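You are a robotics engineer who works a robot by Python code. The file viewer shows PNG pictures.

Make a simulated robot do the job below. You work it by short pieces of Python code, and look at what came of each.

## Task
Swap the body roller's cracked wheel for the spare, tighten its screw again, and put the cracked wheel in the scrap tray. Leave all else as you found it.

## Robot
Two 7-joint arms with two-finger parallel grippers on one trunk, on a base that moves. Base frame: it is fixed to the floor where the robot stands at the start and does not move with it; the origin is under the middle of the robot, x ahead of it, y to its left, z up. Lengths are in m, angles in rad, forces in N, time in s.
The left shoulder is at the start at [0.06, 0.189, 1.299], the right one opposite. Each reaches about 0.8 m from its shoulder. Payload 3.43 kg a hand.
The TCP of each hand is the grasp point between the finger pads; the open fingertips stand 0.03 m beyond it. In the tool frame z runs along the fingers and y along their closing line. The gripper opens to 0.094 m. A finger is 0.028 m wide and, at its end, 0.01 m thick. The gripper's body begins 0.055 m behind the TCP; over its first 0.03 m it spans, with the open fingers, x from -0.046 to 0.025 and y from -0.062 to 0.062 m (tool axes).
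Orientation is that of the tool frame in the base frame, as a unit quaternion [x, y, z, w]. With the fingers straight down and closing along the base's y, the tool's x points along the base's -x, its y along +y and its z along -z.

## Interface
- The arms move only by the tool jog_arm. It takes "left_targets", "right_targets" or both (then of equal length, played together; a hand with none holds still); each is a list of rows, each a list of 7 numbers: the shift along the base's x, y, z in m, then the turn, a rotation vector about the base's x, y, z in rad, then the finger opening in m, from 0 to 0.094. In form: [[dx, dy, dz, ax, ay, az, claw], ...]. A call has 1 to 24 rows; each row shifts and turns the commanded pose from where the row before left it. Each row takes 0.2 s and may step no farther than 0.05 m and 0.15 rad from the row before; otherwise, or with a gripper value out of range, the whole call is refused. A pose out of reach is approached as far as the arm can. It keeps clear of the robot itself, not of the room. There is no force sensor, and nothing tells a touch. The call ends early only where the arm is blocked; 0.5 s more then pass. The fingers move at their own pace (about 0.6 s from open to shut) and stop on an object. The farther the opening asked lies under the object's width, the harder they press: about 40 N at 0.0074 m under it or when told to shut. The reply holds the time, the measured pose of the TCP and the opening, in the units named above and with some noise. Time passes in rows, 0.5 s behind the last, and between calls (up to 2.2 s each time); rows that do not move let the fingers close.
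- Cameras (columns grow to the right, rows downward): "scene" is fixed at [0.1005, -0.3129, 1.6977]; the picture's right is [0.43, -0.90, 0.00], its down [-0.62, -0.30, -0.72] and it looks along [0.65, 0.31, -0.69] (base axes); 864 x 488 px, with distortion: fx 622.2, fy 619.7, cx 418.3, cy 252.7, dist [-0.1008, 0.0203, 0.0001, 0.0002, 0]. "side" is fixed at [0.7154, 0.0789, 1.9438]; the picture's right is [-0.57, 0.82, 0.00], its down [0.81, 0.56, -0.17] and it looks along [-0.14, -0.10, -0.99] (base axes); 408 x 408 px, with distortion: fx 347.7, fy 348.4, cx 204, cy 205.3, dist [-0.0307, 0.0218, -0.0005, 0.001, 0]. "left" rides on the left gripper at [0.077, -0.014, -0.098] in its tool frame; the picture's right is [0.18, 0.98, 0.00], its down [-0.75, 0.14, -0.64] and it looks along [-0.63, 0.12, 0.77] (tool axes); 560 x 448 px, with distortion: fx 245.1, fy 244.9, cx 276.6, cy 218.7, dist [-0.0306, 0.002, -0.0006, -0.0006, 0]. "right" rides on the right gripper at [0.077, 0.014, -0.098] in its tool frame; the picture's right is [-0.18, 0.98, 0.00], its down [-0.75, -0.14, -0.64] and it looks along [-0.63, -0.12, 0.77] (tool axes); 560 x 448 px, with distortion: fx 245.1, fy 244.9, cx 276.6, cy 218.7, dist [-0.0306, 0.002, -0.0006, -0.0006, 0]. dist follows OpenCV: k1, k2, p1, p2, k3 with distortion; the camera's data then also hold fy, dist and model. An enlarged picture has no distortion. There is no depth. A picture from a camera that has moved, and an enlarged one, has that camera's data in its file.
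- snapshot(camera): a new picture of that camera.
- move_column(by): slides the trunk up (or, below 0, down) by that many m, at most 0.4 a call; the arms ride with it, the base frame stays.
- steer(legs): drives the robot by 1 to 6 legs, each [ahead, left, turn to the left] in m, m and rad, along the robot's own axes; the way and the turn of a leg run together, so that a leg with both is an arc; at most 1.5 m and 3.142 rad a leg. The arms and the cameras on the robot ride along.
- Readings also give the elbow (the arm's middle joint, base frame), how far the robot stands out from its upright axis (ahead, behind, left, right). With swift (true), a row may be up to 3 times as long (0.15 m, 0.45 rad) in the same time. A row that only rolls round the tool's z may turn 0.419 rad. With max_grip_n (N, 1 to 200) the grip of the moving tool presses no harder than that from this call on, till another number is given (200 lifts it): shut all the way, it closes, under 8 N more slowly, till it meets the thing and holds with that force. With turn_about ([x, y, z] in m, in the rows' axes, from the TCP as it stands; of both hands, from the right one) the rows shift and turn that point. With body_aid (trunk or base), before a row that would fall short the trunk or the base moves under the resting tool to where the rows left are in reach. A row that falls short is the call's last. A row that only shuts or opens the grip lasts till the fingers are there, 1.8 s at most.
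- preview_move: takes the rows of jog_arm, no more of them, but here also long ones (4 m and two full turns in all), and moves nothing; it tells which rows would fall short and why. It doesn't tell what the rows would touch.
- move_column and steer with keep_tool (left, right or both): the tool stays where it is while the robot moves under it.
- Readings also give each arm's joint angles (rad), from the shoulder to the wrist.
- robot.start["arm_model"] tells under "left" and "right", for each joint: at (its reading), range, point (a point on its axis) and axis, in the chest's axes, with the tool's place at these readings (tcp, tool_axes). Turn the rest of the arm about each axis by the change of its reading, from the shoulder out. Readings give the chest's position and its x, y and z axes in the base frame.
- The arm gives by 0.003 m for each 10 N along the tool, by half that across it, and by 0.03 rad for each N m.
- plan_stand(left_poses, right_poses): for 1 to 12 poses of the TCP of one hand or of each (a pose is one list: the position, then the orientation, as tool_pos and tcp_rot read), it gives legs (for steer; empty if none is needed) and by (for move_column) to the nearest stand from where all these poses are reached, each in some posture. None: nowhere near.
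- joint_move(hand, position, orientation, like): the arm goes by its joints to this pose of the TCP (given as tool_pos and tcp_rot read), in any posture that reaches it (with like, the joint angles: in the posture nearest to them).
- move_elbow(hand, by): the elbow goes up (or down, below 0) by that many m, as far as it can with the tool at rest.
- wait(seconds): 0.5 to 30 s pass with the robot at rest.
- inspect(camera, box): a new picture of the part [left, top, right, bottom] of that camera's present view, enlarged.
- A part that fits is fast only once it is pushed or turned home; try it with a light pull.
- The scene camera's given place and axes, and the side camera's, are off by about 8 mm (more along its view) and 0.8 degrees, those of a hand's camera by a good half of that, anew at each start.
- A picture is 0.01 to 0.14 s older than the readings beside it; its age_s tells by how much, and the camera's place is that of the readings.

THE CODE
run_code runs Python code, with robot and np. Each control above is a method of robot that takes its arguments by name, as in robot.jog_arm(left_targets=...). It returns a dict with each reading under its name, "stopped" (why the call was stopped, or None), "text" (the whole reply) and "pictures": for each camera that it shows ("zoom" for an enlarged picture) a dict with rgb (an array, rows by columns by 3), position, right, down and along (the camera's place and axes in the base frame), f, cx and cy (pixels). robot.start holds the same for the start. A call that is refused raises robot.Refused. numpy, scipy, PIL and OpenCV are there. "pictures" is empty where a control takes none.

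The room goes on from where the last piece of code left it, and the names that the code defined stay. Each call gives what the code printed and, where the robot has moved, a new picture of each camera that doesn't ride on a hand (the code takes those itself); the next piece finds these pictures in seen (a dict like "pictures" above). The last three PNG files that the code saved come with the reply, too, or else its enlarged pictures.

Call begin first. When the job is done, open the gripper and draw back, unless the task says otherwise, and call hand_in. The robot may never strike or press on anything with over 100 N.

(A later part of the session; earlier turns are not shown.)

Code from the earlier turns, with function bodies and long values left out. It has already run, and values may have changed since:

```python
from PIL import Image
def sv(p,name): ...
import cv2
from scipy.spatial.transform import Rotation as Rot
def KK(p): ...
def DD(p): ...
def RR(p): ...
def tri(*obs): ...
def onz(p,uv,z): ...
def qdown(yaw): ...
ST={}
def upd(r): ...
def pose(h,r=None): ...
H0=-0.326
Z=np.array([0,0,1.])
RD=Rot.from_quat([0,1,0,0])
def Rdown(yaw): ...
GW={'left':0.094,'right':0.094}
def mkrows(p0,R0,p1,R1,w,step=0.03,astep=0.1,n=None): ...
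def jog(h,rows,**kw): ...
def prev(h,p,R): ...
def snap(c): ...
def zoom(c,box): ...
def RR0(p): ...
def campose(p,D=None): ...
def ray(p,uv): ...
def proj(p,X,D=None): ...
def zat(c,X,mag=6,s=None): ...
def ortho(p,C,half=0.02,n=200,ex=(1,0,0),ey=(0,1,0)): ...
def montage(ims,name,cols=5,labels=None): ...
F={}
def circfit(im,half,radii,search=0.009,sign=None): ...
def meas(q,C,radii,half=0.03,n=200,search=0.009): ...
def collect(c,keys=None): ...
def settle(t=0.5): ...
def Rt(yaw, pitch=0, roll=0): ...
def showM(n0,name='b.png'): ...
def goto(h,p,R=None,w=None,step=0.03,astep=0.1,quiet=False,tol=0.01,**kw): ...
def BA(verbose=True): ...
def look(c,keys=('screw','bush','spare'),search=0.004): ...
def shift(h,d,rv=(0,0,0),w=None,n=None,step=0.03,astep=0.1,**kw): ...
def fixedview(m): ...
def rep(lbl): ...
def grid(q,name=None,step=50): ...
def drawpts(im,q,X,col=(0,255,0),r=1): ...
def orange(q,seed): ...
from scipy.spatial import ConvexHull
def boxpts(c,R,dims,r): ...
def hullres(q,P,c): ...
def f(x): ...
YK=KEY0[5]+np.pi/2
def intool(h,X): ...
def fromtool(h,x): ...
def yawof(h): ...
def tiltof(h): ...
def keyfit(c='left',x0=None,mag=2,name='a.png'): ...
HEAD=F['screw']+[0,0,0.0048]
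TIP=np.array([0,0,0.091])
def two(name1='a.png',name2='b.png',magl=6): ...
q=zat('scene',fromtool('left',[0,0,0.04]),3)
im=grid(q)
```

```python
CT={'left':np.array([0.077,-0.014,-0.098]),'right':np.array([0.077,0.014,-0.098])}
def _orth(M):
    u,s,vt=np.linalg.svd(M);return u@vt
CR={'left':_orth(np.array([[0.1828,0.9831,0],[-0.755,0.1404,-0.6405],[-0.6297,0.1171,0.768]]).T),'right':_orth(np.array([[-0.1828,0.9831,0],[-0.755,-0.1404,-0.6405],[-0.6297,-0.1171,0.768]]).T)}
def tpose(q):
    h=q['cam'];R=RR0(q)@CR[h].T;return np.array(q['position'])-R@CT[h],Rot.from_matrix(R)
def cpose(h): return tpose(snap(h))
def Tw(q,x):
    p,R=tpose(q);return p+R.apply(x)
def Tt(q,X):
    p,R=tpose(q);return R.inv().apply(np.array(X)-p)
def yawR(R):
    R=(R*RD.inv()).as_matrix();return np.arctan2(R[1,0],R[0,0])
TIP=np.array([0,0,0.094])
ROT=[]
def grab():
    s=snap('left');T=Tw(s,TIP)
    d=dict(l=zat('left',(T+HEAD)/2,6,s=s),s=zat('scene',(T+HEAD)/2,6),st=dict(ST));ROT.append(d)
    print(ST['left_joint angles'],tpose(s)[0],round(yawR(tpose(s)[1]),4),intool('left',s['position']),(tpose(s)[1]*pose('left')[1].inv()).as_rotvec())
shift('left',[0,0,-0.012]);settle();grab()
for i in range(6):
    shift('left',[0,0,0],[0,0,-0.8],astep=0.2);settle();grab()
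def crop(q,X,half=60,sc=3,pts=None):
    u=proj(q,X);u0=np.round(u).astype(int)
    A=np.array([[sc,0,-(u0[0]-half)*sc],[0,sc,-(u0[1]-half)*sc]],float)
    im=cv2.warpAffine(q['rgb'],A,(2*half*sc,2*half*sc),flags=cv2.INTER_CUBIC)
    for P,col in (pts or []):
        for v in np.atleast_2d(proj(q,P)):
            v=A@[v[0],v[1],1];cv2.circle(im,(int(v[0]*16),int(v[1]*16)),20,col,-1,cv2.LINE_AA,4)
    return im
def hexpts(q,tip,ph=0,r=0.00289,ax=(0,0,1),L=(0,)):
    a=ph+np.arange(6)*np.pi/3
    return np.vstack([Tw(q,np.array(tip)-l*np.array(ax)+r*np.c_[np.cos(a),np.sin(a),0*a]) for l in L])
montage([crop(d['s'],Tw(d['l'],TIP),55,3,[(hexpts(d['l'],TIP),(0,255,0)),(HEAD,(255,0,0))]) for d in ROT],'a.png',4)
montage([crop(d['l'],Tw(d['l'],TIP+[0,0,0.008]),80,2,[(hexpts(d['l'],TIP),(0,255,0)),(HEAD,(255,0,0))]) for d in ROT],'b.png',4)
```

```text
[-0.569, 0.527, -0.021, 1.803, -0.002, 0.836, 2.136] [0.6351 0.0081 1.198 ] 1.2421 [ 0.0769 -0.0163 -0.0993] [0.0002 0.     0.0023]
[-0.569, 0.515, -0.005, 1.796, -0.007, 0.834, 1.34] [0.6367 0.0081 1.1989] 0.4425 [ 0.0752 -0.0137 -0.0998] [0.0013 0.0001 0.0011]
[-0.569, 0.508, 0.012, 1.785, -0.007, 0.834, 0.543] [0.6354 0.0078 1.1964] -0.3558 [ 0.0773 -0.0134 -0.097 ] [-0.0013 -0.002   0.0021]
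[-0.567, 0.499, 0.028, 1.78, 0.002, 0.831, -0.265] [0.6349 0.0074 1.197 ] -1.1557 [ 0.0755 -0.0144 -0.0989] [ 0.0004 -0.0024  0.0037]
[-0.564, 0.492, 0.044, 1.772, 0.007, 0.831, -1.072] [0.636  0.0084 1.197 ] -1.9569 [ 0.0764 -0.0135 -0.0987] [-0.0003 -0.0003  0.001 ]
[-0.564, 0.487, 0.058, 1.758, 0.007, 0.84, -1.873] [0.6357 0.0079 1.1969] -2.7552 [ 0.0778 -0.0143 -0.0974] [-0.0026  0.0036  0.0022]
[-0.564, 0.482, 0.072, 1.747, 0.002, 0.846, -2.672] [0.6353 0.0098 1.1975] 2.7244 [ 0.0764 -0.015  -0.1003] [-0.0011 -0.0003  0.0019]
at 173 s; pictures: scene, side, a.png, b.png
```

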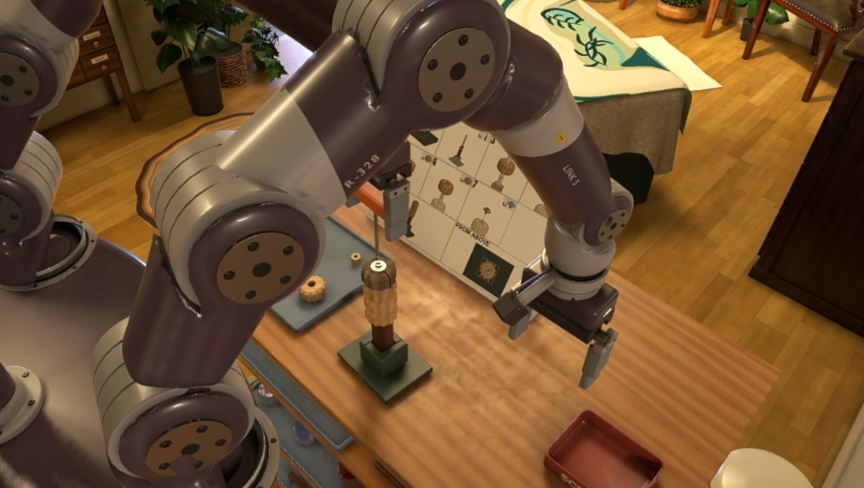

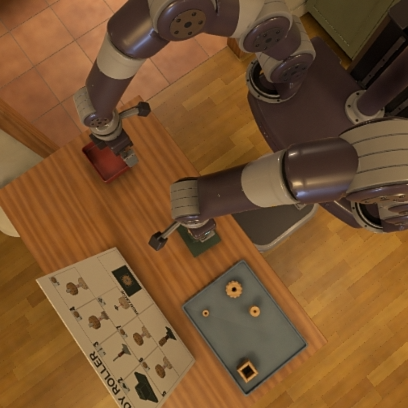

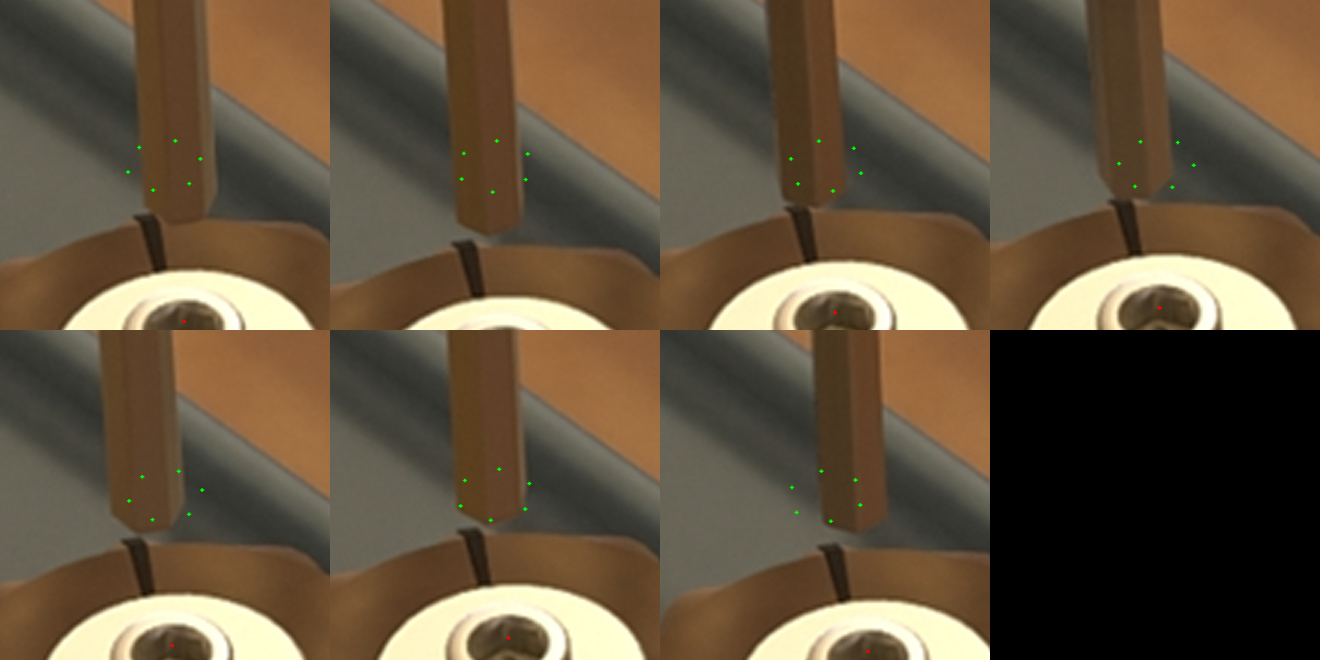

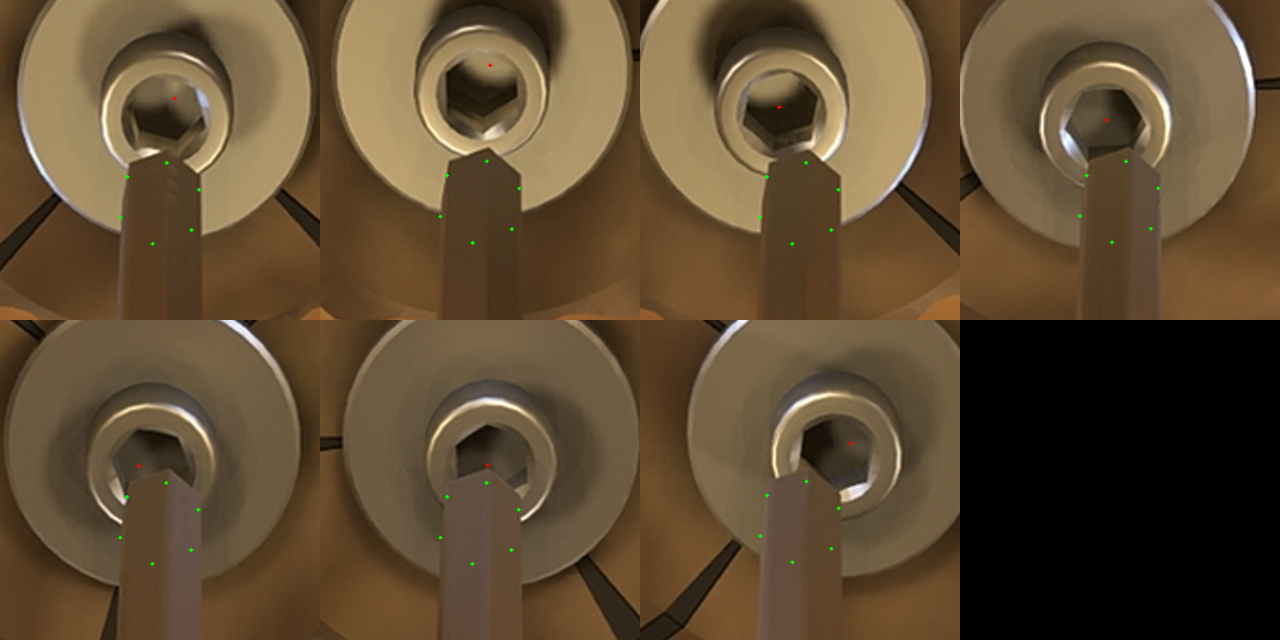

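```python
def grads(q,sig=1.0):
    k='_g%s'%sig
    if k not in q:
        g=cv2.GaussianBlur(q['rgb'].astype(np.float32),(0,0),sig)
        q[k]=(cv2.Sobel(g,cv2.CV_32F,1,0,ksize=3)/8,cv2.Sobel(g,cv2.CV_32F,0,1,ksize=3)/8)
    return q[k]
def shiftfit(q,P,N,search=15,W=None):
    gx,gy=grads(q);W=np.ones(len(P)) if W is None else W
    def sc(d):
        d=np.atleast_2d(d);X=(P[None,:,0]+d[:,:1]).astype(np.float32);Y=(P[None,:,1]+d[:,1:]).astype(np.float32)
        a=cv2.remap(gx,X,Y,cv2.INTER_LINEAR);b=cv2.remap(gy,X,Y,cv2.INTER_LINEAR)
        rad=np.linalg.norm(a*N[None,:,:1]+b*N[None,:,1:],axis=-1);tan=np.linalg.norm(-a*N[None,:,1:]+b*N[None,:,:1],axis=-1)
        return (np.sqrt(np.maximum(rad-tan,0)+0.5)*W).sum(1)/W.sum()
    g=np.arange(-search,search+1);D=np.stack(np.meshgrid(g,g),-1).reshape(-1,2).astype(float)
    d=D[sc(D).argmax()]
    g=np.arange(-1,1.01,0.125);D=d+np.stack(np.meshgrid(g,g),-1).reshape(-1,2);S=sc(D)
    return D[S.argmax()],S.max()
def circ(q,C,r,n=72,R=None):
    a=np.linspace(0,2*np.pi,n,endpoint=False)
    def pts(a):
        v=r*np.c_[np.cos(a),np.sin(a),0*a]
        return proj(q,np.array(C)+(v if R is None else R.apply(v)))
    P=pts(a);T=pts(a+0.01)-pts(a-0.01);T/=np.linalg.norm(T,axis=1)[:,None]
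    return P,np.c_[T[:,1],-T[:,0]]
KPH=0.0;KAX=np.array([0,0,1.])
def keyedges(q,ql,tip=None,L=0.012,cut=0.0):
    tip=TIP if tip is None else tip
    P=proj(q,hexpts(ql,np.array(tip)-KAX*cut,KPH,ax=KAX,L=(0,L)));h=ConvexHull(P);out=[];Ns=[];Wt=[]
    for (i,j),e in zip(h.simplices,h.equations):
        if i>=6 and j>=6: continue
        bottom=i<6 and j<6
        n=max(3,int(np.linalg.norm(P[i]-P[j])/1.5));t=(np.arange(n)+.5)/n
        out.append(P[i]+t[:,None]*(P[j]-P[i]));Ns.append(np.tile(e[:2],(n,1)));Wt.append(np.full(n,3. if bottom else 1.))
    return np.vstack(out),np.vstack(Ns),np.concatenate(Wt)
def vis2(q,ctr,sets,half=60,sc=3):
    u0=np.round(ctr).astype(int)
    A=np.array([[sc,0,-(u0[0]-half)*sc],[0,sc,-(u0[1]-half)*sc]],float)
    im=cv2.warpAffine(q['rgb'],A,(2*half*sc,2*half*sc),flags=cv2.INTER_CUBIC)
    for P,col in sets:
        for v in np.atleast_2d(P):
            v=A@[v[0],v[1],1];cv2.circle(im,(int(v[0]*16),int(v[1]*16)),11,col,-1,cv2.LINE_AA,4)
    return im
def headfit(q,H=None,search=22,flange=True):
    H=HEAD if H is None else H
    P,N=circ(q,H,0.0032);W=np.ones(len(P))
    if flange:
        P2,N2=circ(q,H-[0,0,HF],0.0108);P=np.vstack([P,P2]);N=np.vstack([N,N2]);W=np.r_[W,0.5*W]
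    d,s=shiftfit(q,P,N,search,W);return proj(q,H)+d,P+d,s
HF=0.0045
def rel(ql,qs_,H=None,search=22):
    H=HEAD if H is None else H
    T=Tw(ql,TIP);A=[];b=[];ims=[];tips=[];heads=[]
    for q in(ql,qs_):
        P,N,W=keyedges(q,ql);d,s=shiftfit(q,P,N,12 if q is ql else 16,W);ut=proj(q,T)+d
        uh,Ph,s2=headfit(q,H,search)
        J=np.array([(proj(q,T+e*1e-4)-proj(q,T))/1e-4 for e in np.eye(3)]).T
        A.append(J);b.append((ut-uh)-(proj(q,T)-proj(q,H)));tips.append(d);heads.append(uh)
        ims.append(vis2(q,(ut+uh)/2,[((P+d)[::2],(0,255,0)),(Ph[::2],(255,0,0))],*((80,2) if q is ql else (53,3))))
    A=np.vstack(A);b=np.concatenate(b);x=np.linalg.lstsq(A,b,rcond=None)[0]
    return dict(d=T+x-H,res=A@x-b,ims=ims,tips=tips,heads=heads)
TIP=np.array([0.0003,0.0001,0.0955])
RL=[rel(d['l'],d['s']) for d in ROT]
for d,o in zip(ROT,RL):print(round(yawR(tpose(d['l'])[1]),3),o['d']*1e3,o['res'],o['tips'],onz(d['s'],o['heads'][1],HEAD[2]))
montage([o['ims'][0] for o in RL],'a.png',4);montage([o['ims'][1] for o in RL],'b.png',4)
```

```text
1.242 [ 0.0982 -0.1089 13.9133] [-0.234  -0.6581 -1.1274 -0.5077] [array([-0.25, -0.5 ]), array([4.75, 6.75])] [0.6332 0.0065 1.0887]
0.442 [ 1.0246  0.899  14.368 ] [-0.0585 -0.0056 -0.0998  0.0027] [array([-0.5  , -1.125]), array([-1.375,  9.375])] [0.6332 0.0065 1.0887]
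-0.356 [ 0.4381  1.4878 14.2255] [ 0.0784 -0.1394  0.2432 -0.1406] [array([-0.125, -0.625]), array([-3.75, -0.25])] [0.6332 0.0065 1.0887]
-1.156 [ 0.8281  1.652  13.7303] [-0.1342 -0.4381  0.6835 -0.4217] [array([ 0.   , -1.125]), array([-6., -1.])] [0.6333 0.0065 1.0887]
-1.957 [ 1.5611  2.2266 13.3431] [-0.1158 -0.0828  0.2302 -0.0844] [array([ 0.375, -0.875]), array([-5.75,  0.75])] [0.6332 0.0065 1.0887]
-2.755 [ 1.6375  1.7104 13.4436] [ 0.083   0.0019 -0.1381  0.0069] [array([-0.125, -1.125]), array([-2.   , -2.375])] [0.6333 0.0065 1.0887]
2.724 [ 2.1543  2.0166 13.6538] [ 0.4639 -0.3039 -0.9201 -0.2306] [array([ 0.625, -1.   ]), array([7.625, 0.   ])] [0.6332 0.0065 1.0887]
at 173 s; pictures: a.png, b.png
```

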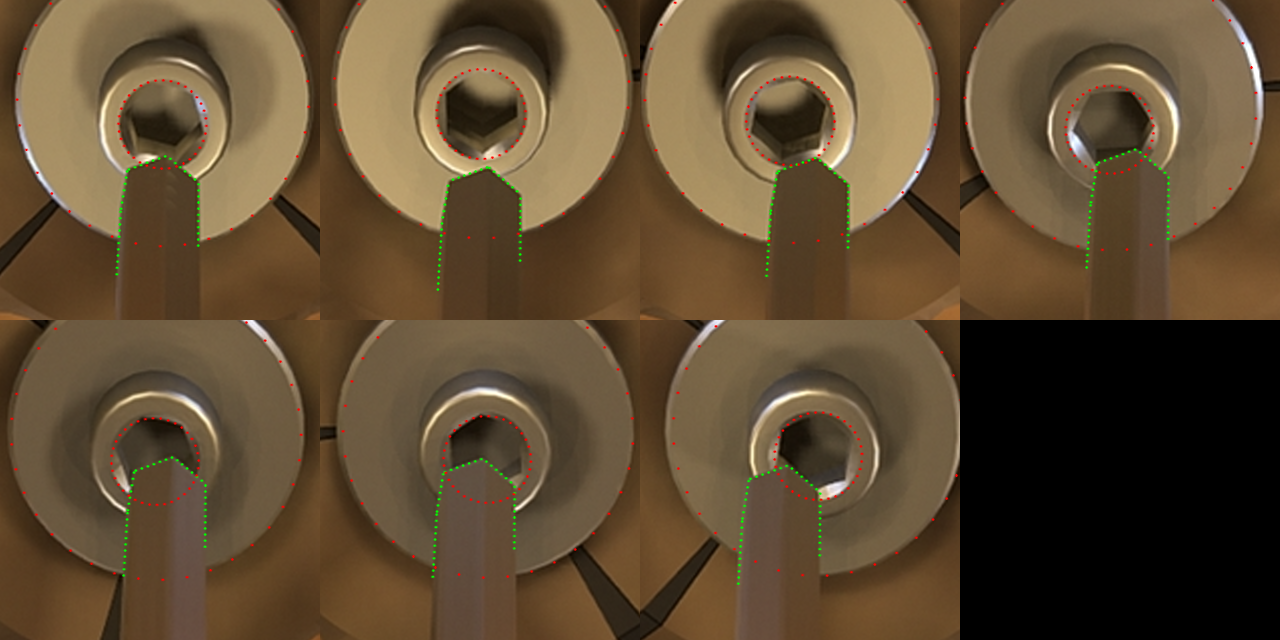

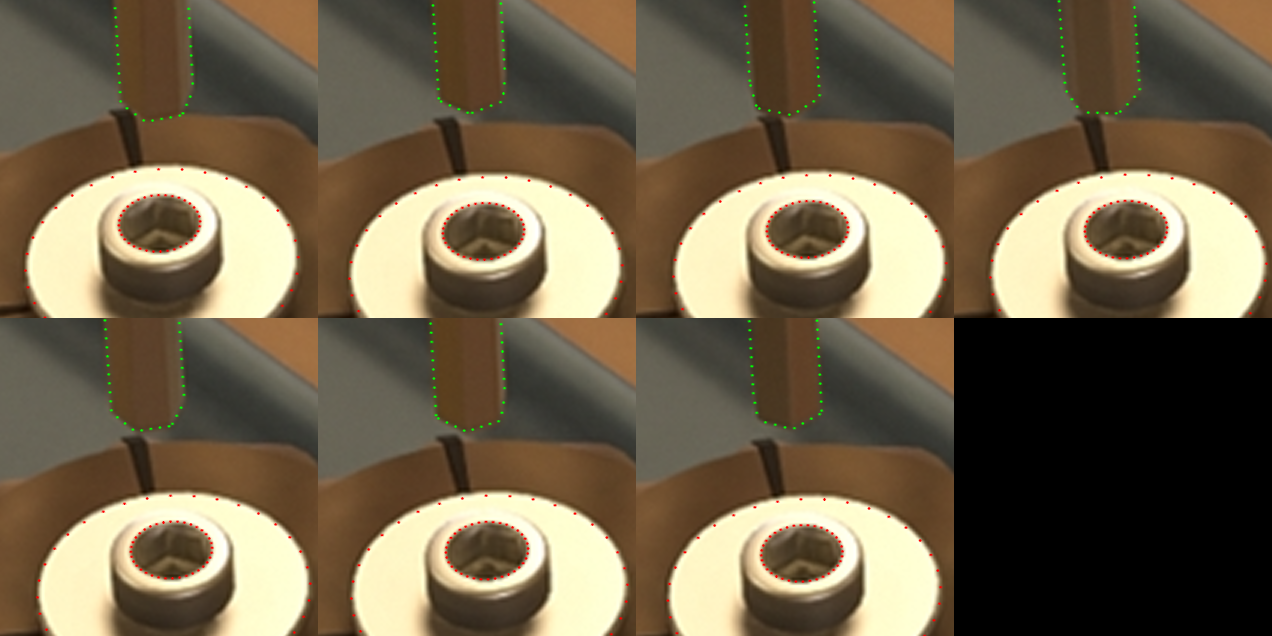

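```python
HEAD=np.array([0.6332,0.0065,1.0887]);TIP=np.array([0.0003,0.0001,0.0958])
def hexphase(q,uh,H=None,mask=None):
    H=HEAD if H is None else H
    C=onz(q,uh,H[2])-[0,0,0.0004];gx,gy=grads(q,0.8);best=[]
    phs=np.radians(np.arange(0,60,1.0));S=[]
    for ph in phs:
        Ps=[];Ns=[]
        for k in range(6):
            a=ph+k*np.pi/3;b=a+np.pi/3;r=0.00265/np.cos(np.pi/6)
            A=proj(q,C+r*np.array([np.cos(a),np.sin(a),0]));B=proj(q,C+r*np.array([np.cos(b),np.sin(b),0]))
            t=np.linspace(0.12,0.88,12)[:,None];T=(B-A)/np.linalg.norm(B-A)
            Ps.append(A+t*(B-A));Ns.append(np.tile([T[1],-T[0]],(12,1)))
        P=np.vstack(Ps);N=np.vstack(Ns)
        d,s=shiftfit(q,P,N,1);S.append(s);best.append(P+d)
    S=np.array(S);c=(S*np.exp(6j*phs)).sum();ph=(np.angle(c)/6)%(np.pi/3)
    return ph,phs[S.argmax()],best[int(round(np.degrees(ph)))%60]
ims=[]
for i in range(6):
    shift('left',[0,0,0],[0,0,0.8],astep=0.2);settle();grab()
for d in ROT:
    o=rel(d['l'],d['s']);ph=hexphase(d['l'],o['heads'][0])
    print(round(yawR(tpose(d['l'])[1]),3),o['d']*1e3,np.round(o['res'],1),np.degrees(ph[:2]))
    ims.append(vis2(d['l'],o['heads'][0],[(ph[2][::2],(0,255,0))],40,3))
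montage(ims,'a.png',5)
```

```text
[-0.562, 0.473, 0.084, 1.74, 0.009, 0.846, -1.878] [0.6353 0.0083 1.1971] -2.7582 [ 0.0773 -0.0156 -0.0979] [-0.0017  0.0001  0.0031]
[-0.562, 0.463, 0.099, 1.742, 0.007, 0.833, -1.08] [0.6351 0.0089 1.197 ] -1.962 [ 0.0762 -0.0146 -0.0986] [0.001  0.0004 0.0002]
[-0.565, 0.459, 0.11, 1.73, -0.002, 0.838, -0.272] [0.6367 0.0078 1.1973] -1.1637 [ 0.0763 -0.0133 -0.0978] [-0.002  -0.0021  0.0013]
[-0.569, 0.452, 0.122, 1.724, -0.005, 0.84, 0.538] [0.6342 0.009  1.1964] -0.3588 [ 0.0782 -0.0146 -0.098 ] [-0.0022 -0.0035  0.0031]
[-0.569, 0.449, 0.133, 1.712, -0.007, 0.848, 1.335] [0.6365 0.0081 1.1967] 0.4376 [ 0.0755 -0.0147 -0.097 ] [ 0.002  -0.0025  0.    ]
[-0.567, 0.443, 0.143, 1.707, -0.003, 0.852, 2.131] [0.6341 0.0099 1.1978] 1.2371 [ 0.0755 -0.0136 -0.098 ] [ 0.0017 -0.0002  0.0029]
1.242 [ 0.134  -0.109  13.8514] [-0.2 -0.7 -1.1 -0.5] [37.3099 37.    ]
0.442 [ 1.0872  0.9312 14.3074] [-0.  -0.  -0.1  0. ] [33.4369 34.    ]
-0.356 [ 0.4897  1.5059 14.1332] [ 0.1 -0.1  0.2 -0.1] [35.7481 40.    ]
-1.156 [ 0.8584  1.678  13.7265] [-0.2 -0.5  0.8 -0.5] [37.1564 38.    ]
-1.957 [ 1.6116  2.2372 13.3505] [-0.2 -0.1  0.3 -0.1] [40.207 40.   ]
-2.755 [ 1.6275  1.7241 13.415 ] [ 0.1  0.  -0.2  0. ] [37.6729 36.    ]
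2.724 [ 2.166   2.0424 13.6112] [ 0.5 -0.4 -1.1 -0.3] [37.6864 37.    ]
-2.758 [ 1.8896  1.9967 14.328 ] [ 0.1  0.  -0.2  0. ] [37.0008 38.    ]
-1.962 [ 1.9923  2.4312 13.4625] [-0.1 -0.1  0.2 -0.1] [39.7998 40.    ]
-1.164 [ 2.0491  2.0016 13.7033] [-0.2 -0.7  1.1 -0.7] [37.253 37.   ]
-0.359 [3.9666 1.2881 4.4101] [-0.5  0.8 -1.5  0.9] [32.6722 34.    ]
0.438 [ 0.7076  1.0637 14.0673] [-0.1 -0.  -0.1  0. ] [33.8197 34.    ]
1.237 [ 0.6075  0.5421 14.4062] [-0.1 -0.3 -0.5 -0.2] [39.3155 38.    ]
at 183 s; pictures: scene, side, a.png
```

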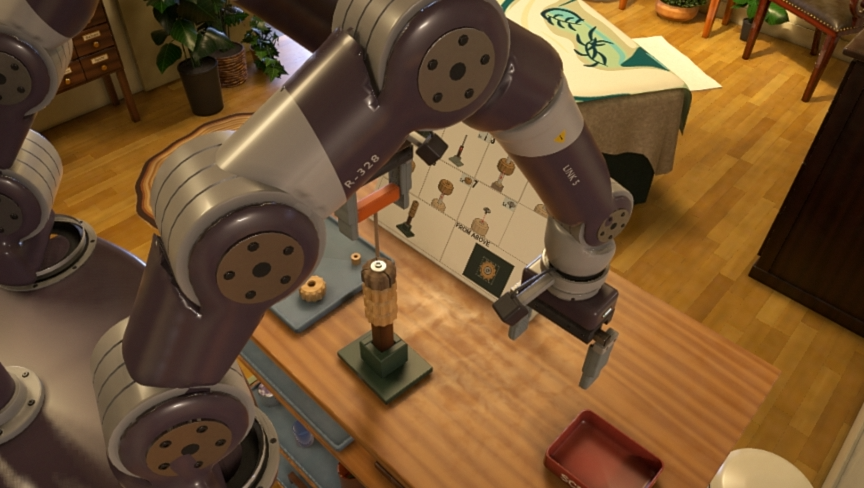

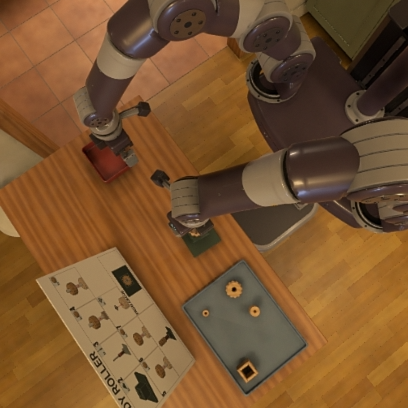

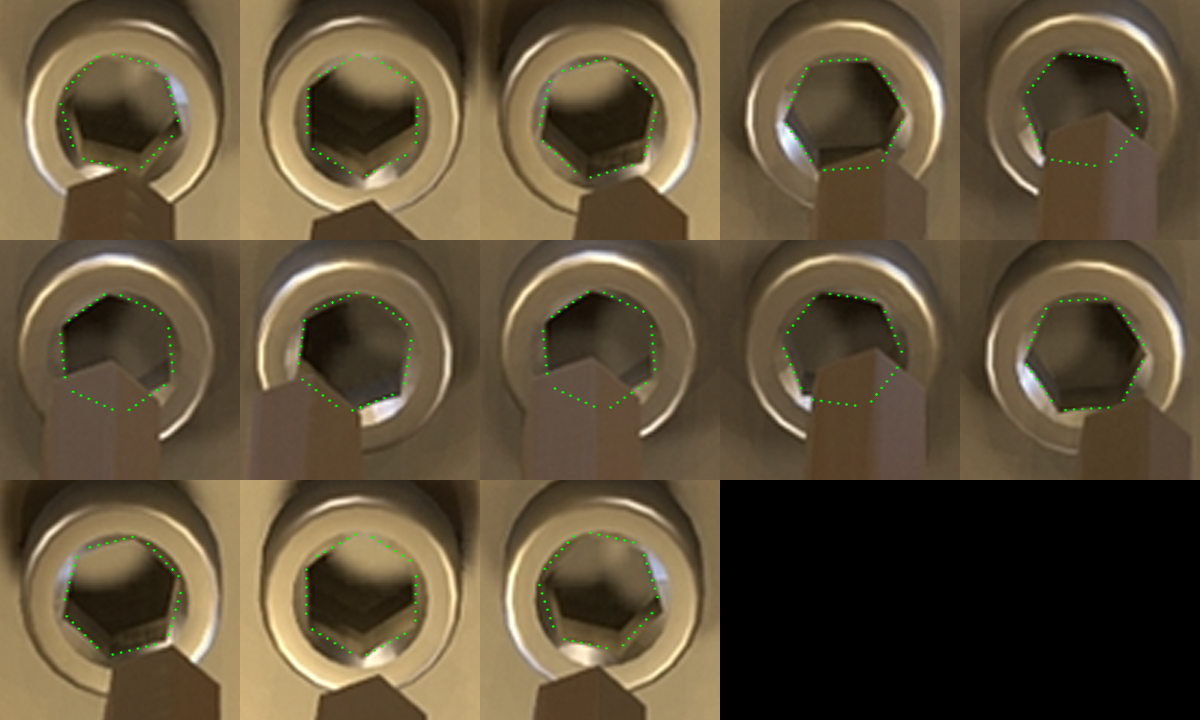

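```python
A=[];b=[]
for i,d in enumerate(ROT):
    if i==10: continue
    o=rel(d['l'],d['s']);R=Rdown(yawR(tpose(d['l'])[1])).as_matrix()
    A.append(np.c_[np.eye(2),R[:2,:2]]);b.append(o['d'][:2])
A=np.vstack(A);b=np.concatenate(b);x=np.linalg.lstsq(A,b,rcond=None)[0];print(x*1e3,(A@x-b).std()*1e3)
ECC=np.array([x[2],x[3],0])
def turn(h,ang,dz=0,astep=0.2,ecc=None,n=None):
    ecc=ECC if ecc is None else ecc
    if n is None:n=int(max(1,np.ceil(abs(ang)/astep-1e-9)))
    y=yawR(cpose(h)[1]);rows=[]
    for i in range(n):
        d=-(Rdown(y+ang*(i+1)/n).apply(ecc)-Rdown(y+ang*i/n).apply(ecc))
        rows.append([float(d[0]),float(d[1]),float(dz/n),0,0,float(ang/n),float(GW[h])])
    return jog(h,rows)
upd(robot.move_column(by=0.04));shift('left',[0,0,-0.04]);
turn('left',-(1.2371+3.1416+0.40+0.0));settle()
def view(search=22):
    s=snap('left');T=Tw(s,TIP);ql=zat('left',(T+HEAD)/2,6,s=s);qs_=zat('scene',(T+HEAD)/2,6)
    o=rel(ql,qs_,search=search);o['ql']=ql;o['qs']=qs_;p,R=tpose(s);o['yaw']=yawR(R);o['tilt']=R.apply([0,0,1])[:2];o['p']=p
    print('d',np.round(o['d']*1e3,2),'res',np.round(np.abs(o['res']).max(),1),'tipL',o['tips'][0],'yaw',round(o['yaw'],4),'tilt',o['tilt'],'z',round(p[2],4),'j7',ST['left_joint angles'][6])
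    return o
o=view();print(ST['left_joint angles'])
montage(o['ims'],'a.png',2)
```

```text
[ 1.3136  1.3997  0.7705 -0.0163] 0.4448921946016441
d [ 0.77  0.9  14.73] res 1.2 tipL [-0.5  -0.75] yaw 2.7492 tilt [-0.0068  0.0038] z 1.198 j7 -2.644
[-0.569, 0.468, 0.237, 1.686, 0.003, 0.754, -2.644]
at 191 s; pictures: scene, side, a.png
```

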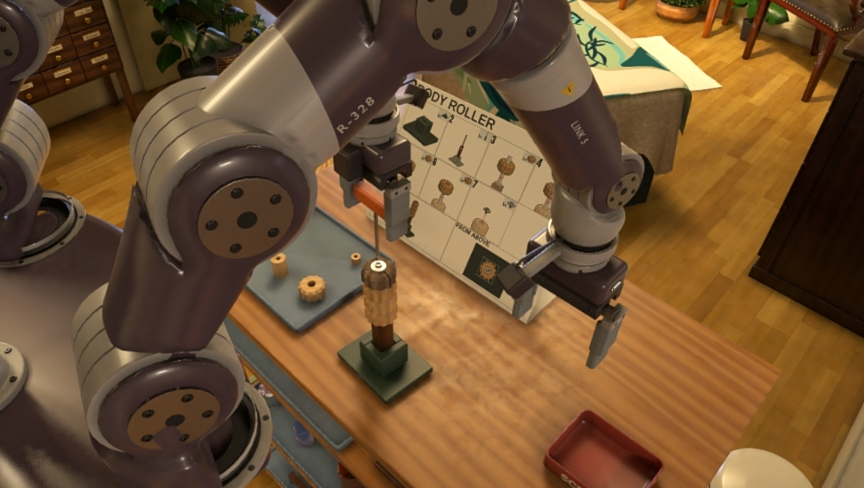

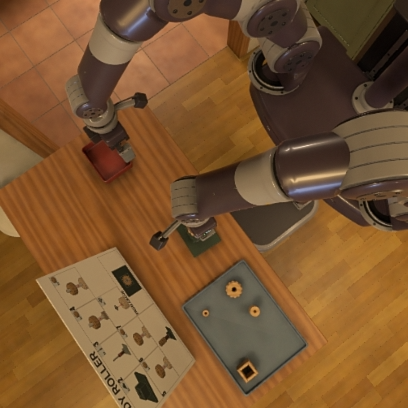

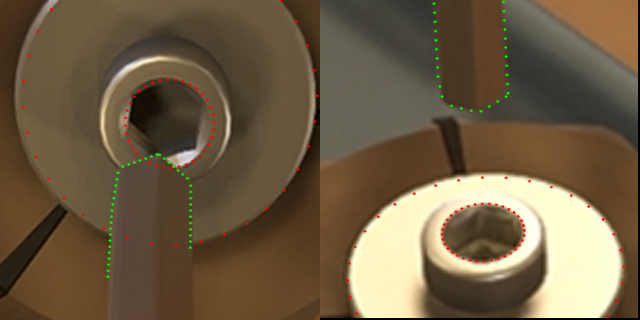

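```python
def headfit(q,H=None,search=22,flange=True):
    H=HEAD if H is None else H
    P,N=circ(q,H,0.0032);W=np.ones(len(P))
    P2,N2=circ(q,H-[0,0,HF],0.011);P=np.vstack([P,P2]);N=np.vstack([N,N2]);W=np.r_[W,0.8*W]
    d,s=shiftfit(q,P,N,search,W);return proj(q,H)+d,P+d,s
shift('left',[0,0,0],[-0.003,-0.0055,0]);settle();o=view()
ims=list(o['ims'])
for zt in(0.008,0.004,0.002):
    shift('left',[-o['d'][0],-o['d'][1],zt-o['d'][2]]);settle();o=view();ims+=o['ims']
montage(ims,'a.png',4)
```

```text
d [ 0.73  0.62 14.85] res 0.5 tipL [-0.375 -0.75 ] yaw 2.7499 tilt [-0.0068  0.0038] z 1.1979 j7 -2.644
d [ 0.24 -0.3   7.32] res 0.2 tipL [-0.25  -1.125] yaw 2.7476 tilt [-0.0055 -0.0021] z 1.1906 j7 -2.644
d [-1.45  0.33  0.57] res 3.8 tipL [-0.5   -1.375] yaw 2.7486 tilt [-0.0035 -0.0026] z 1.1891 j7 -2.644
d [1.25 0.49 6.86] res 0.2 tipL [ 0.25 -1.25] yaw 2.7487 tilt [-0.0038 -0.0023] z 1.1901 j7 -2.648
at 195 s; pictures: scene, side, a.png
```

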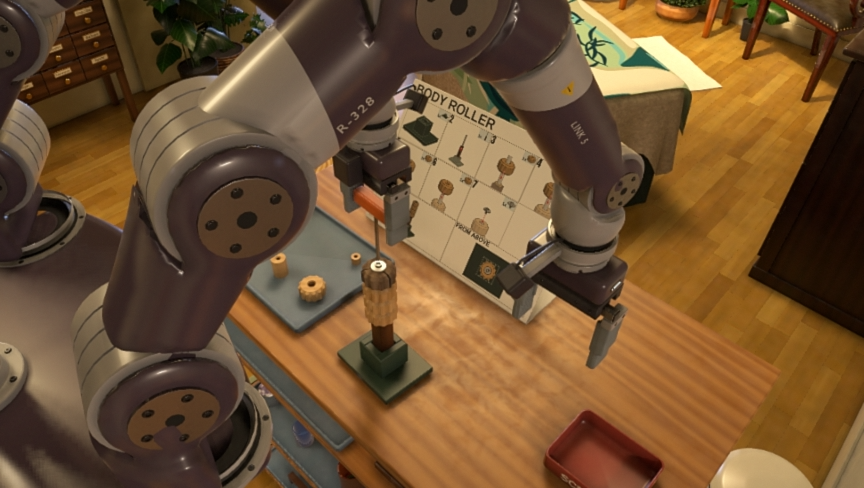

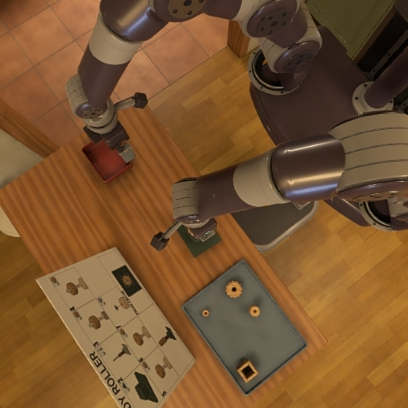

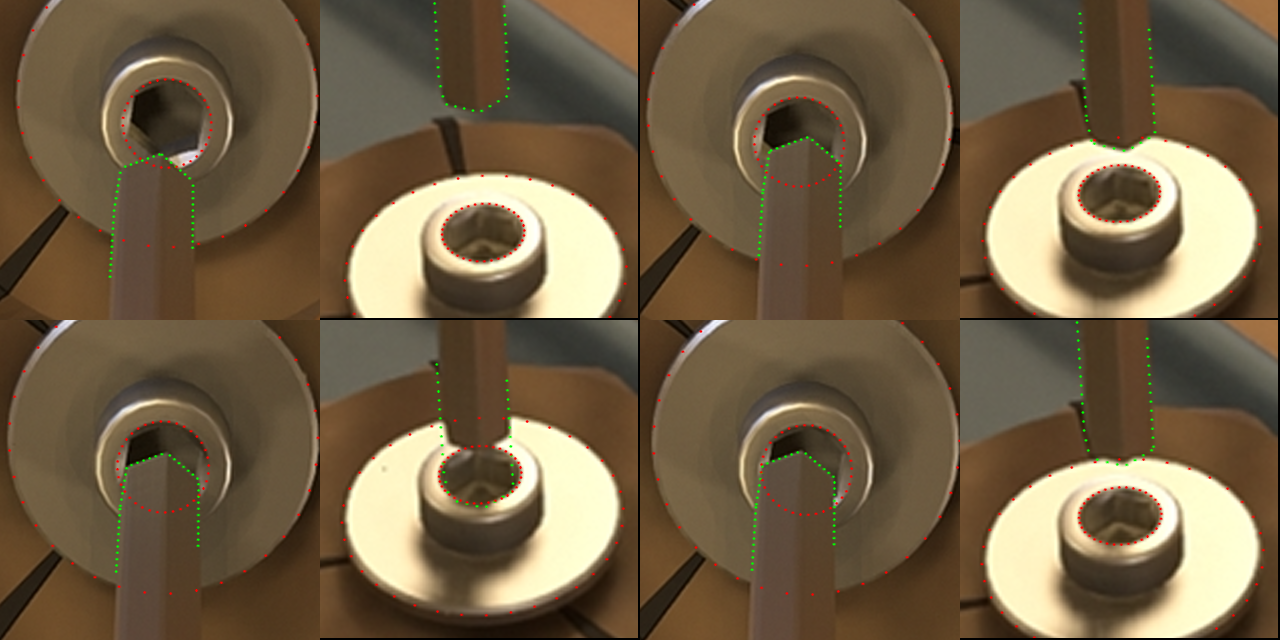

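```python
def rel(ql,qs_,H=None,search=22,ssearch=6):
    H=HEAD if H is None else H
    T=Tw(ql,TIP);ims=[];tips=[];heads=[]
    def Jac(q):return np.array([(proj(q,T+e*1e-4)-proj(q,T))/1e-4 for e in np.eye(3)]).T
    P,N,W=keyedges(ql,ql);d,s=shiftfit(ql,P,N,8,W);ut=proj(ql,T)+d
    uh,Ph,s2=headfit(ql,H,search);Jl=Jac(ql);bl=(ut-uh)-(proj(ql,T)-proj(ql,H))
    tips.append(d);heads.append(uh);ims.append(vis2(ql,(ut+uh)/2,[((P+d)[::2],(0,255,0)),(Ph[::2],(255,0,0))],80,2))
    x0=np.r_[np.linalg.solve(Jl[:,:2],bl),0]
    q=qs_;uh,Ph,s2=headfit(q,H,search);Js=Jac(q)
    off=Js@x0+uh-proj(q,H)
    P,N,W=keyedges(q,ql);d,s=shiftfit(q,P+off,N,ssearch,W);d=d+off;ut=proj(q,T)+d
    bs=(ut-uh)-(proj(q,T)-proj(q,H))
    tips.append(d);heads.append(uh);ims.append(vis2(q,(ut+uh)/2,[((P+d)[::2],(0,255,0)),(Ph[::2],(255,0,0))],53,3))
    A=np.vstack([Jl,Js]);b=np.r_[bl,bs];x=np.linalg.lstsq(A,b,rcond=None)[0]
    return dict(d=T+x-H,d0=T+x0-H,res=A@x-b,ims=ims,tips=tips,heads=heads)
o=view();ims=list(o['ims'])
for zt in(0.003,0.0015,0.0015):
    shift('left',[-o['d'][0],-o['d'][1],zt-o['d'][2]]);settle();o=view();ims+=o['ims'];print(o['d0']*1e3)
montage(ims,'a.png',4)
```

```text
d [1.26 0.49 6.86] res 0.1 tipL [ 0.25  -1.375] yaw 2.7487 tilt [-0.0038 -0.0023] z 1.1901 j7 -2.648
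d [-0.77 -0.08 -0.17] res 1.8 tipL [ 0.125 -1.5  ] yaw 2.7479 tilt [-0.0052 -0.0015] z 1.186 j7 -2.644
[-0.2036 -0.1015  1.4716]
d [ 1.4  -0.31  3.57] res 0.4 tipL [-0.625 -1.25 ] yaw 2.7486 tilt [-0.0045 -0.0024] z 1.1868 j7 -2.646
[ 0.921  -0.1534  2.3095]
d [-0.66  0.49 -0.5 ] res 1.7 tipL [-0.25 -1.5 ] yaw 2.7488 tilt [-0.0046 -0.0021] z 1.1847 j7 -2.644
[-0.4428  0.5527  0.2171]
at 198 s; pictures: scene, side, a.png
```

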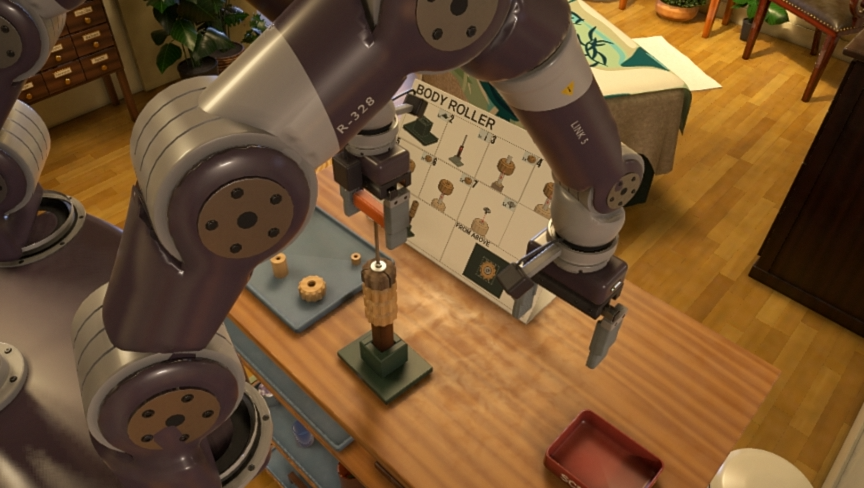

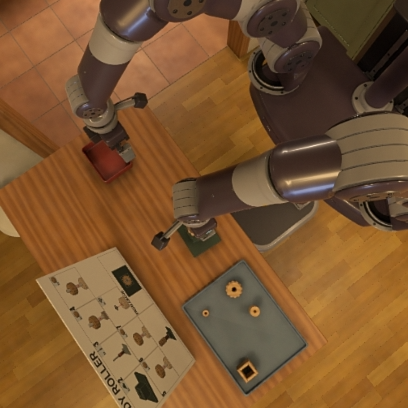

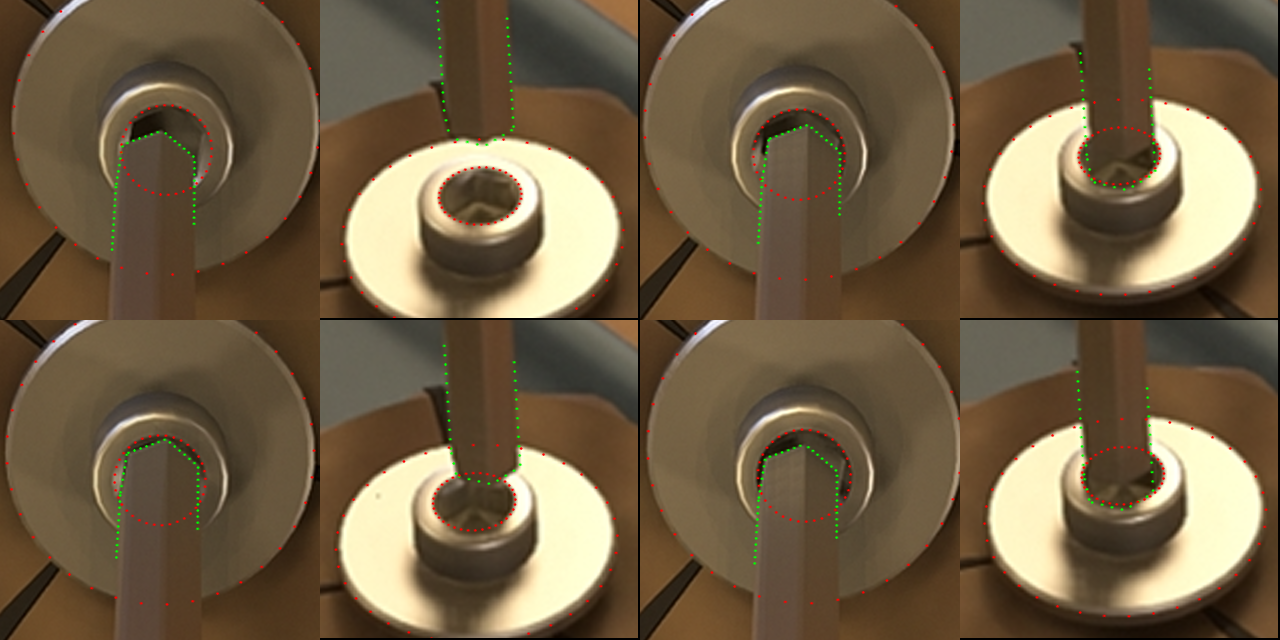

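```python
TIP=np.array([0.00088,0.00005,0.0945])
def view(search=22,pr=True):
    s=snap('left');T=Tw(s,TIP);ql=zat('left',(T+HEAD)/2,6,s=s);qs_=zat('scene',(T+HEAD)/2,6)
    o=rel(ql,qs_,search=search,ssearch=4);o['ql']=ql;o['qs']=qs_;p,R=tpose(s);o['yaw']=yawR(R);o['tilt']=R.apply([0,0,1])[:2];o['p']=p
    o['hs']=onz(qs_,o['heads'][1],HEAD[2])-HEAD
    if pr:print('d0',np.round(o['d0']*1e3,2),'d',np.round(o['d']*1e3,2),'tipL',o['tips'][0],'head(scene)',np.round(o['hs'][:2]*1e3,2),'yaw',round(o['yaw'],4),'tilt',o['tilt'],'z',round(p[2],4),'j7',ST['left_joint angles'][6])
    return o
o=view();ims=list(o['ims'])
if np.linalg.norm(o['d0'][:2])>0.0003:
    shift('left',[-o['d0'][0],-o['d0'][1],0]);settle();o=view();ims+=o['ims']
if np.linalg.norm(o['d0'][:2])<0.0006:
    shift('left',[0,0,-0.003]);settle();o=view();ims+=o['ims']
montage(ims,'a.png',4)
```

```text
d0 [-0.    0.43  1.51] d [-0.01  0.43  1.51] tipL [-0.375 -0.625] head(scene) [-0.04 -0.02] yaw 2.7488 tilt [-0.0046 -0.0021] z 1.1847 j7 -2.644
d0 [-0.02  0.43  1.51] d [-0.02  0.43  1.5 ] tipL [-0.375 -0.75 ] head(scene) [ 0. -0.] yaw 2.7488 tilt [-0.0045 -0.0021] z 1.1847 j7 -2.644
d0 [ 0.06 -0.37 -1.42] d [-0.35 -0.26 -2.49] tipL [ 0.   -6.25] head(scene) [-0.17 -0.23] yaw 2.7487 tilt [-0.0043 -0.0029] z 1.1818 j7 -2.641
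at 200 s; pictures: scene, side, a.png
```

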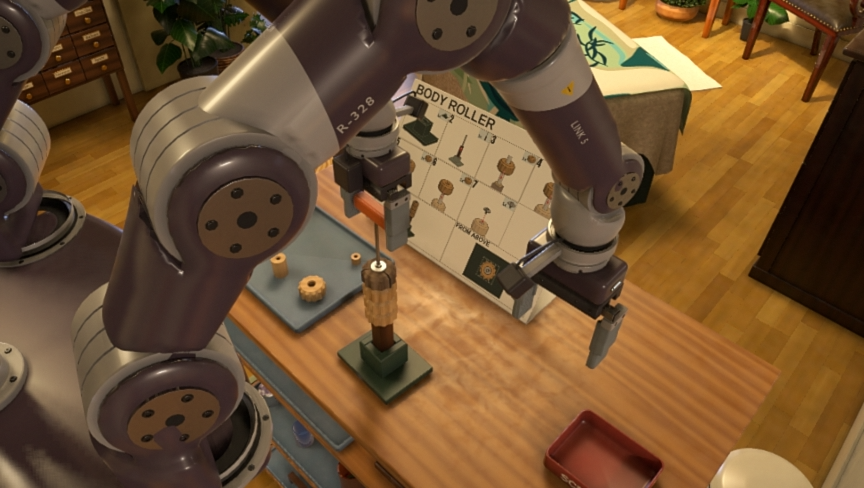

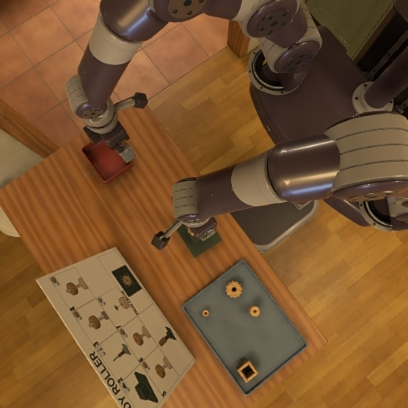

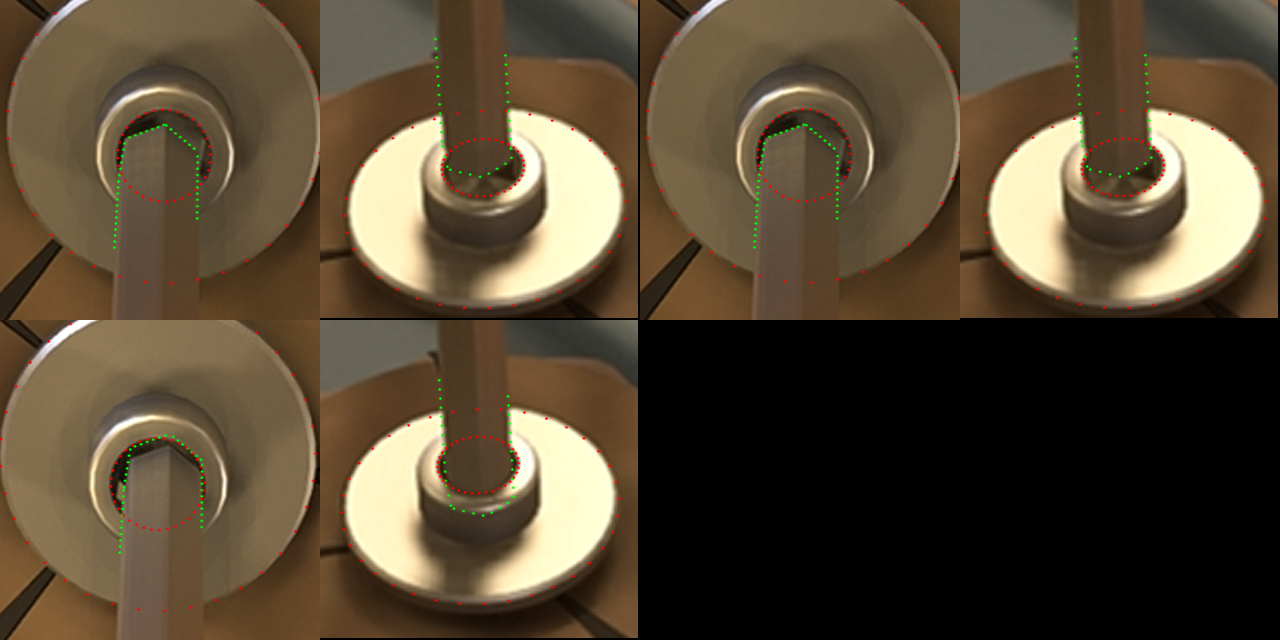

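```python
def big(o):
    return [vis2(o['ql'],o['heads'][0],[],50,4),vis2(o['qs'],o['heads'][1],[],33,6)]
def tipoff(o):
    # head centre in the tool frame, assuming the tip has not moved in the hand: lateral miss if at tip depth, or depth if centred
    q=o['ql'];a,d=ray(q,o['heads'][0]);a=Tt(q,a);d=tpose(q)[1].inv().apply(d)
    t=(TIP[0]-a[0])/d[0];X=a+t*d
    return np.round([(TIP[2]-X[2])*1e3,(X[1]-TIP[1])*1e3],2)
ims=big(o);print('depth if centred, side miss',tipoff(o))
shift('left',[0,0,-0.0015]);settle();o=view();ims+=big(o);print(tipoff(o))
montage(ims,'a.png',2)
q=zat('scene',HEAD+[0,0,0.04],4);sv(q,'b.png')
```

```text
depth if centred, side miss [-0.35 -0.37]
d0 [-0.16 -0.05 -2.32] d [ 0.16 -0.03 -1.36] tipL [-0.375 -0.875] head(scene) [-0.35 -0.23] yaw 2.7483 tilt [-0.0053 -0.0015] z 1.1809 j7 -2.642
[ 1.7  -0.13]
at 201 s; pictures: scene, side, a.png, b.png
```

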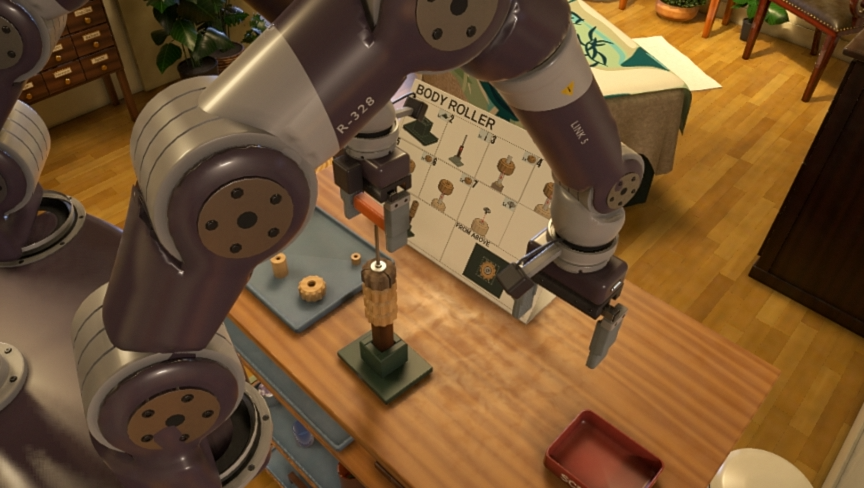

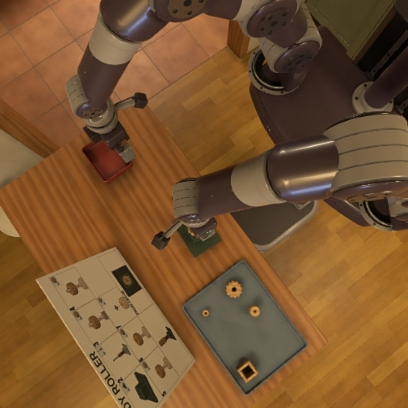

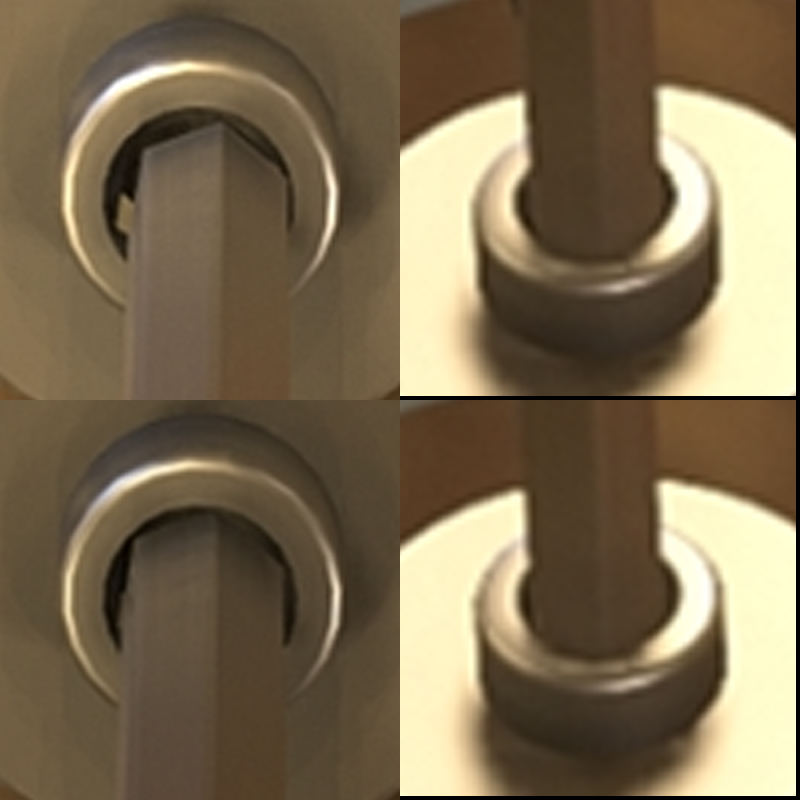

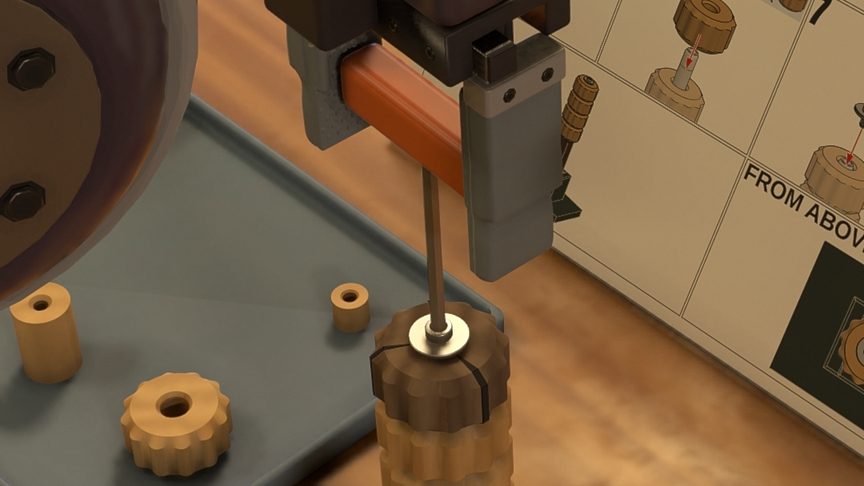

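```python
STBOX=[320,320,450,410]
def stand(): return zoom('scene',STBOX)
STREF=stand()
CORN=None
def standmove(q=None):
    q=stand() if q is None else q
    g0=cv2.cvtColor(STREF['rgb'],cv2.COLOR_RGB2GRAY);g1=cv2.cvtColor(q['rgb'],cv2.COLOR_RGB2GRAY)
    p0=np.array(CORN,np.float32)[:,None]
    p1,st,er=cv2.calcOpticalFlowPyrLK(g0,g1,p0,None,winSize=(41,41),maxLevel=3)
    A=np.array([onz(STREF,u,0.86)[:2] for u in p0[:,0]]);B=np.array([onz(q,u,0.86)[:2] for u in p1[:,0]])
    a=A-A.mean(0);b=B-B.mean(0)
    return np.round(np.degrees(np.arctan2((a[:,0]*b[:,1]-a[:,1]*b[:,0]).sum(),(a*b).sum())),2),np.round((B-A).mean(0)*1e3,2)
grid(STREF,'b.png')
ims=[]
shift('left',[0,0,-0.0015]);settle();o=view();ims+=big(o);print(tipoff(o))
shift('left',[0,0,-0.001]);settle();o=view();ims+=big(o);print(tipoff(o))
montage(ims,'a.png',2)
```

```text
d0 [-0.64  0.07 -3.6 ] d [-0.26 -0.06 -2.62] tipL [-0.25  0.75] head(scene) [ 0.06 -0.7 ] yaw 2.7482 tilt [-0.0042 -0.0015] z 1.1796 j7 -2.642
[ 2.31 -0.11]
d0 [-0.64  0.07 -3.68] d [-0.25 -0.06 -2.64] tipL [-0.25  1.25] head(scene) [ 0.11 -0.61] yaw 2.7482 tilt [-0.0034 -0.0025] z 1.1795 j7 -2.642
[ 2.54 -0.1 ]
at 203 s; pictures: scene, side, b.png, a.png
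```

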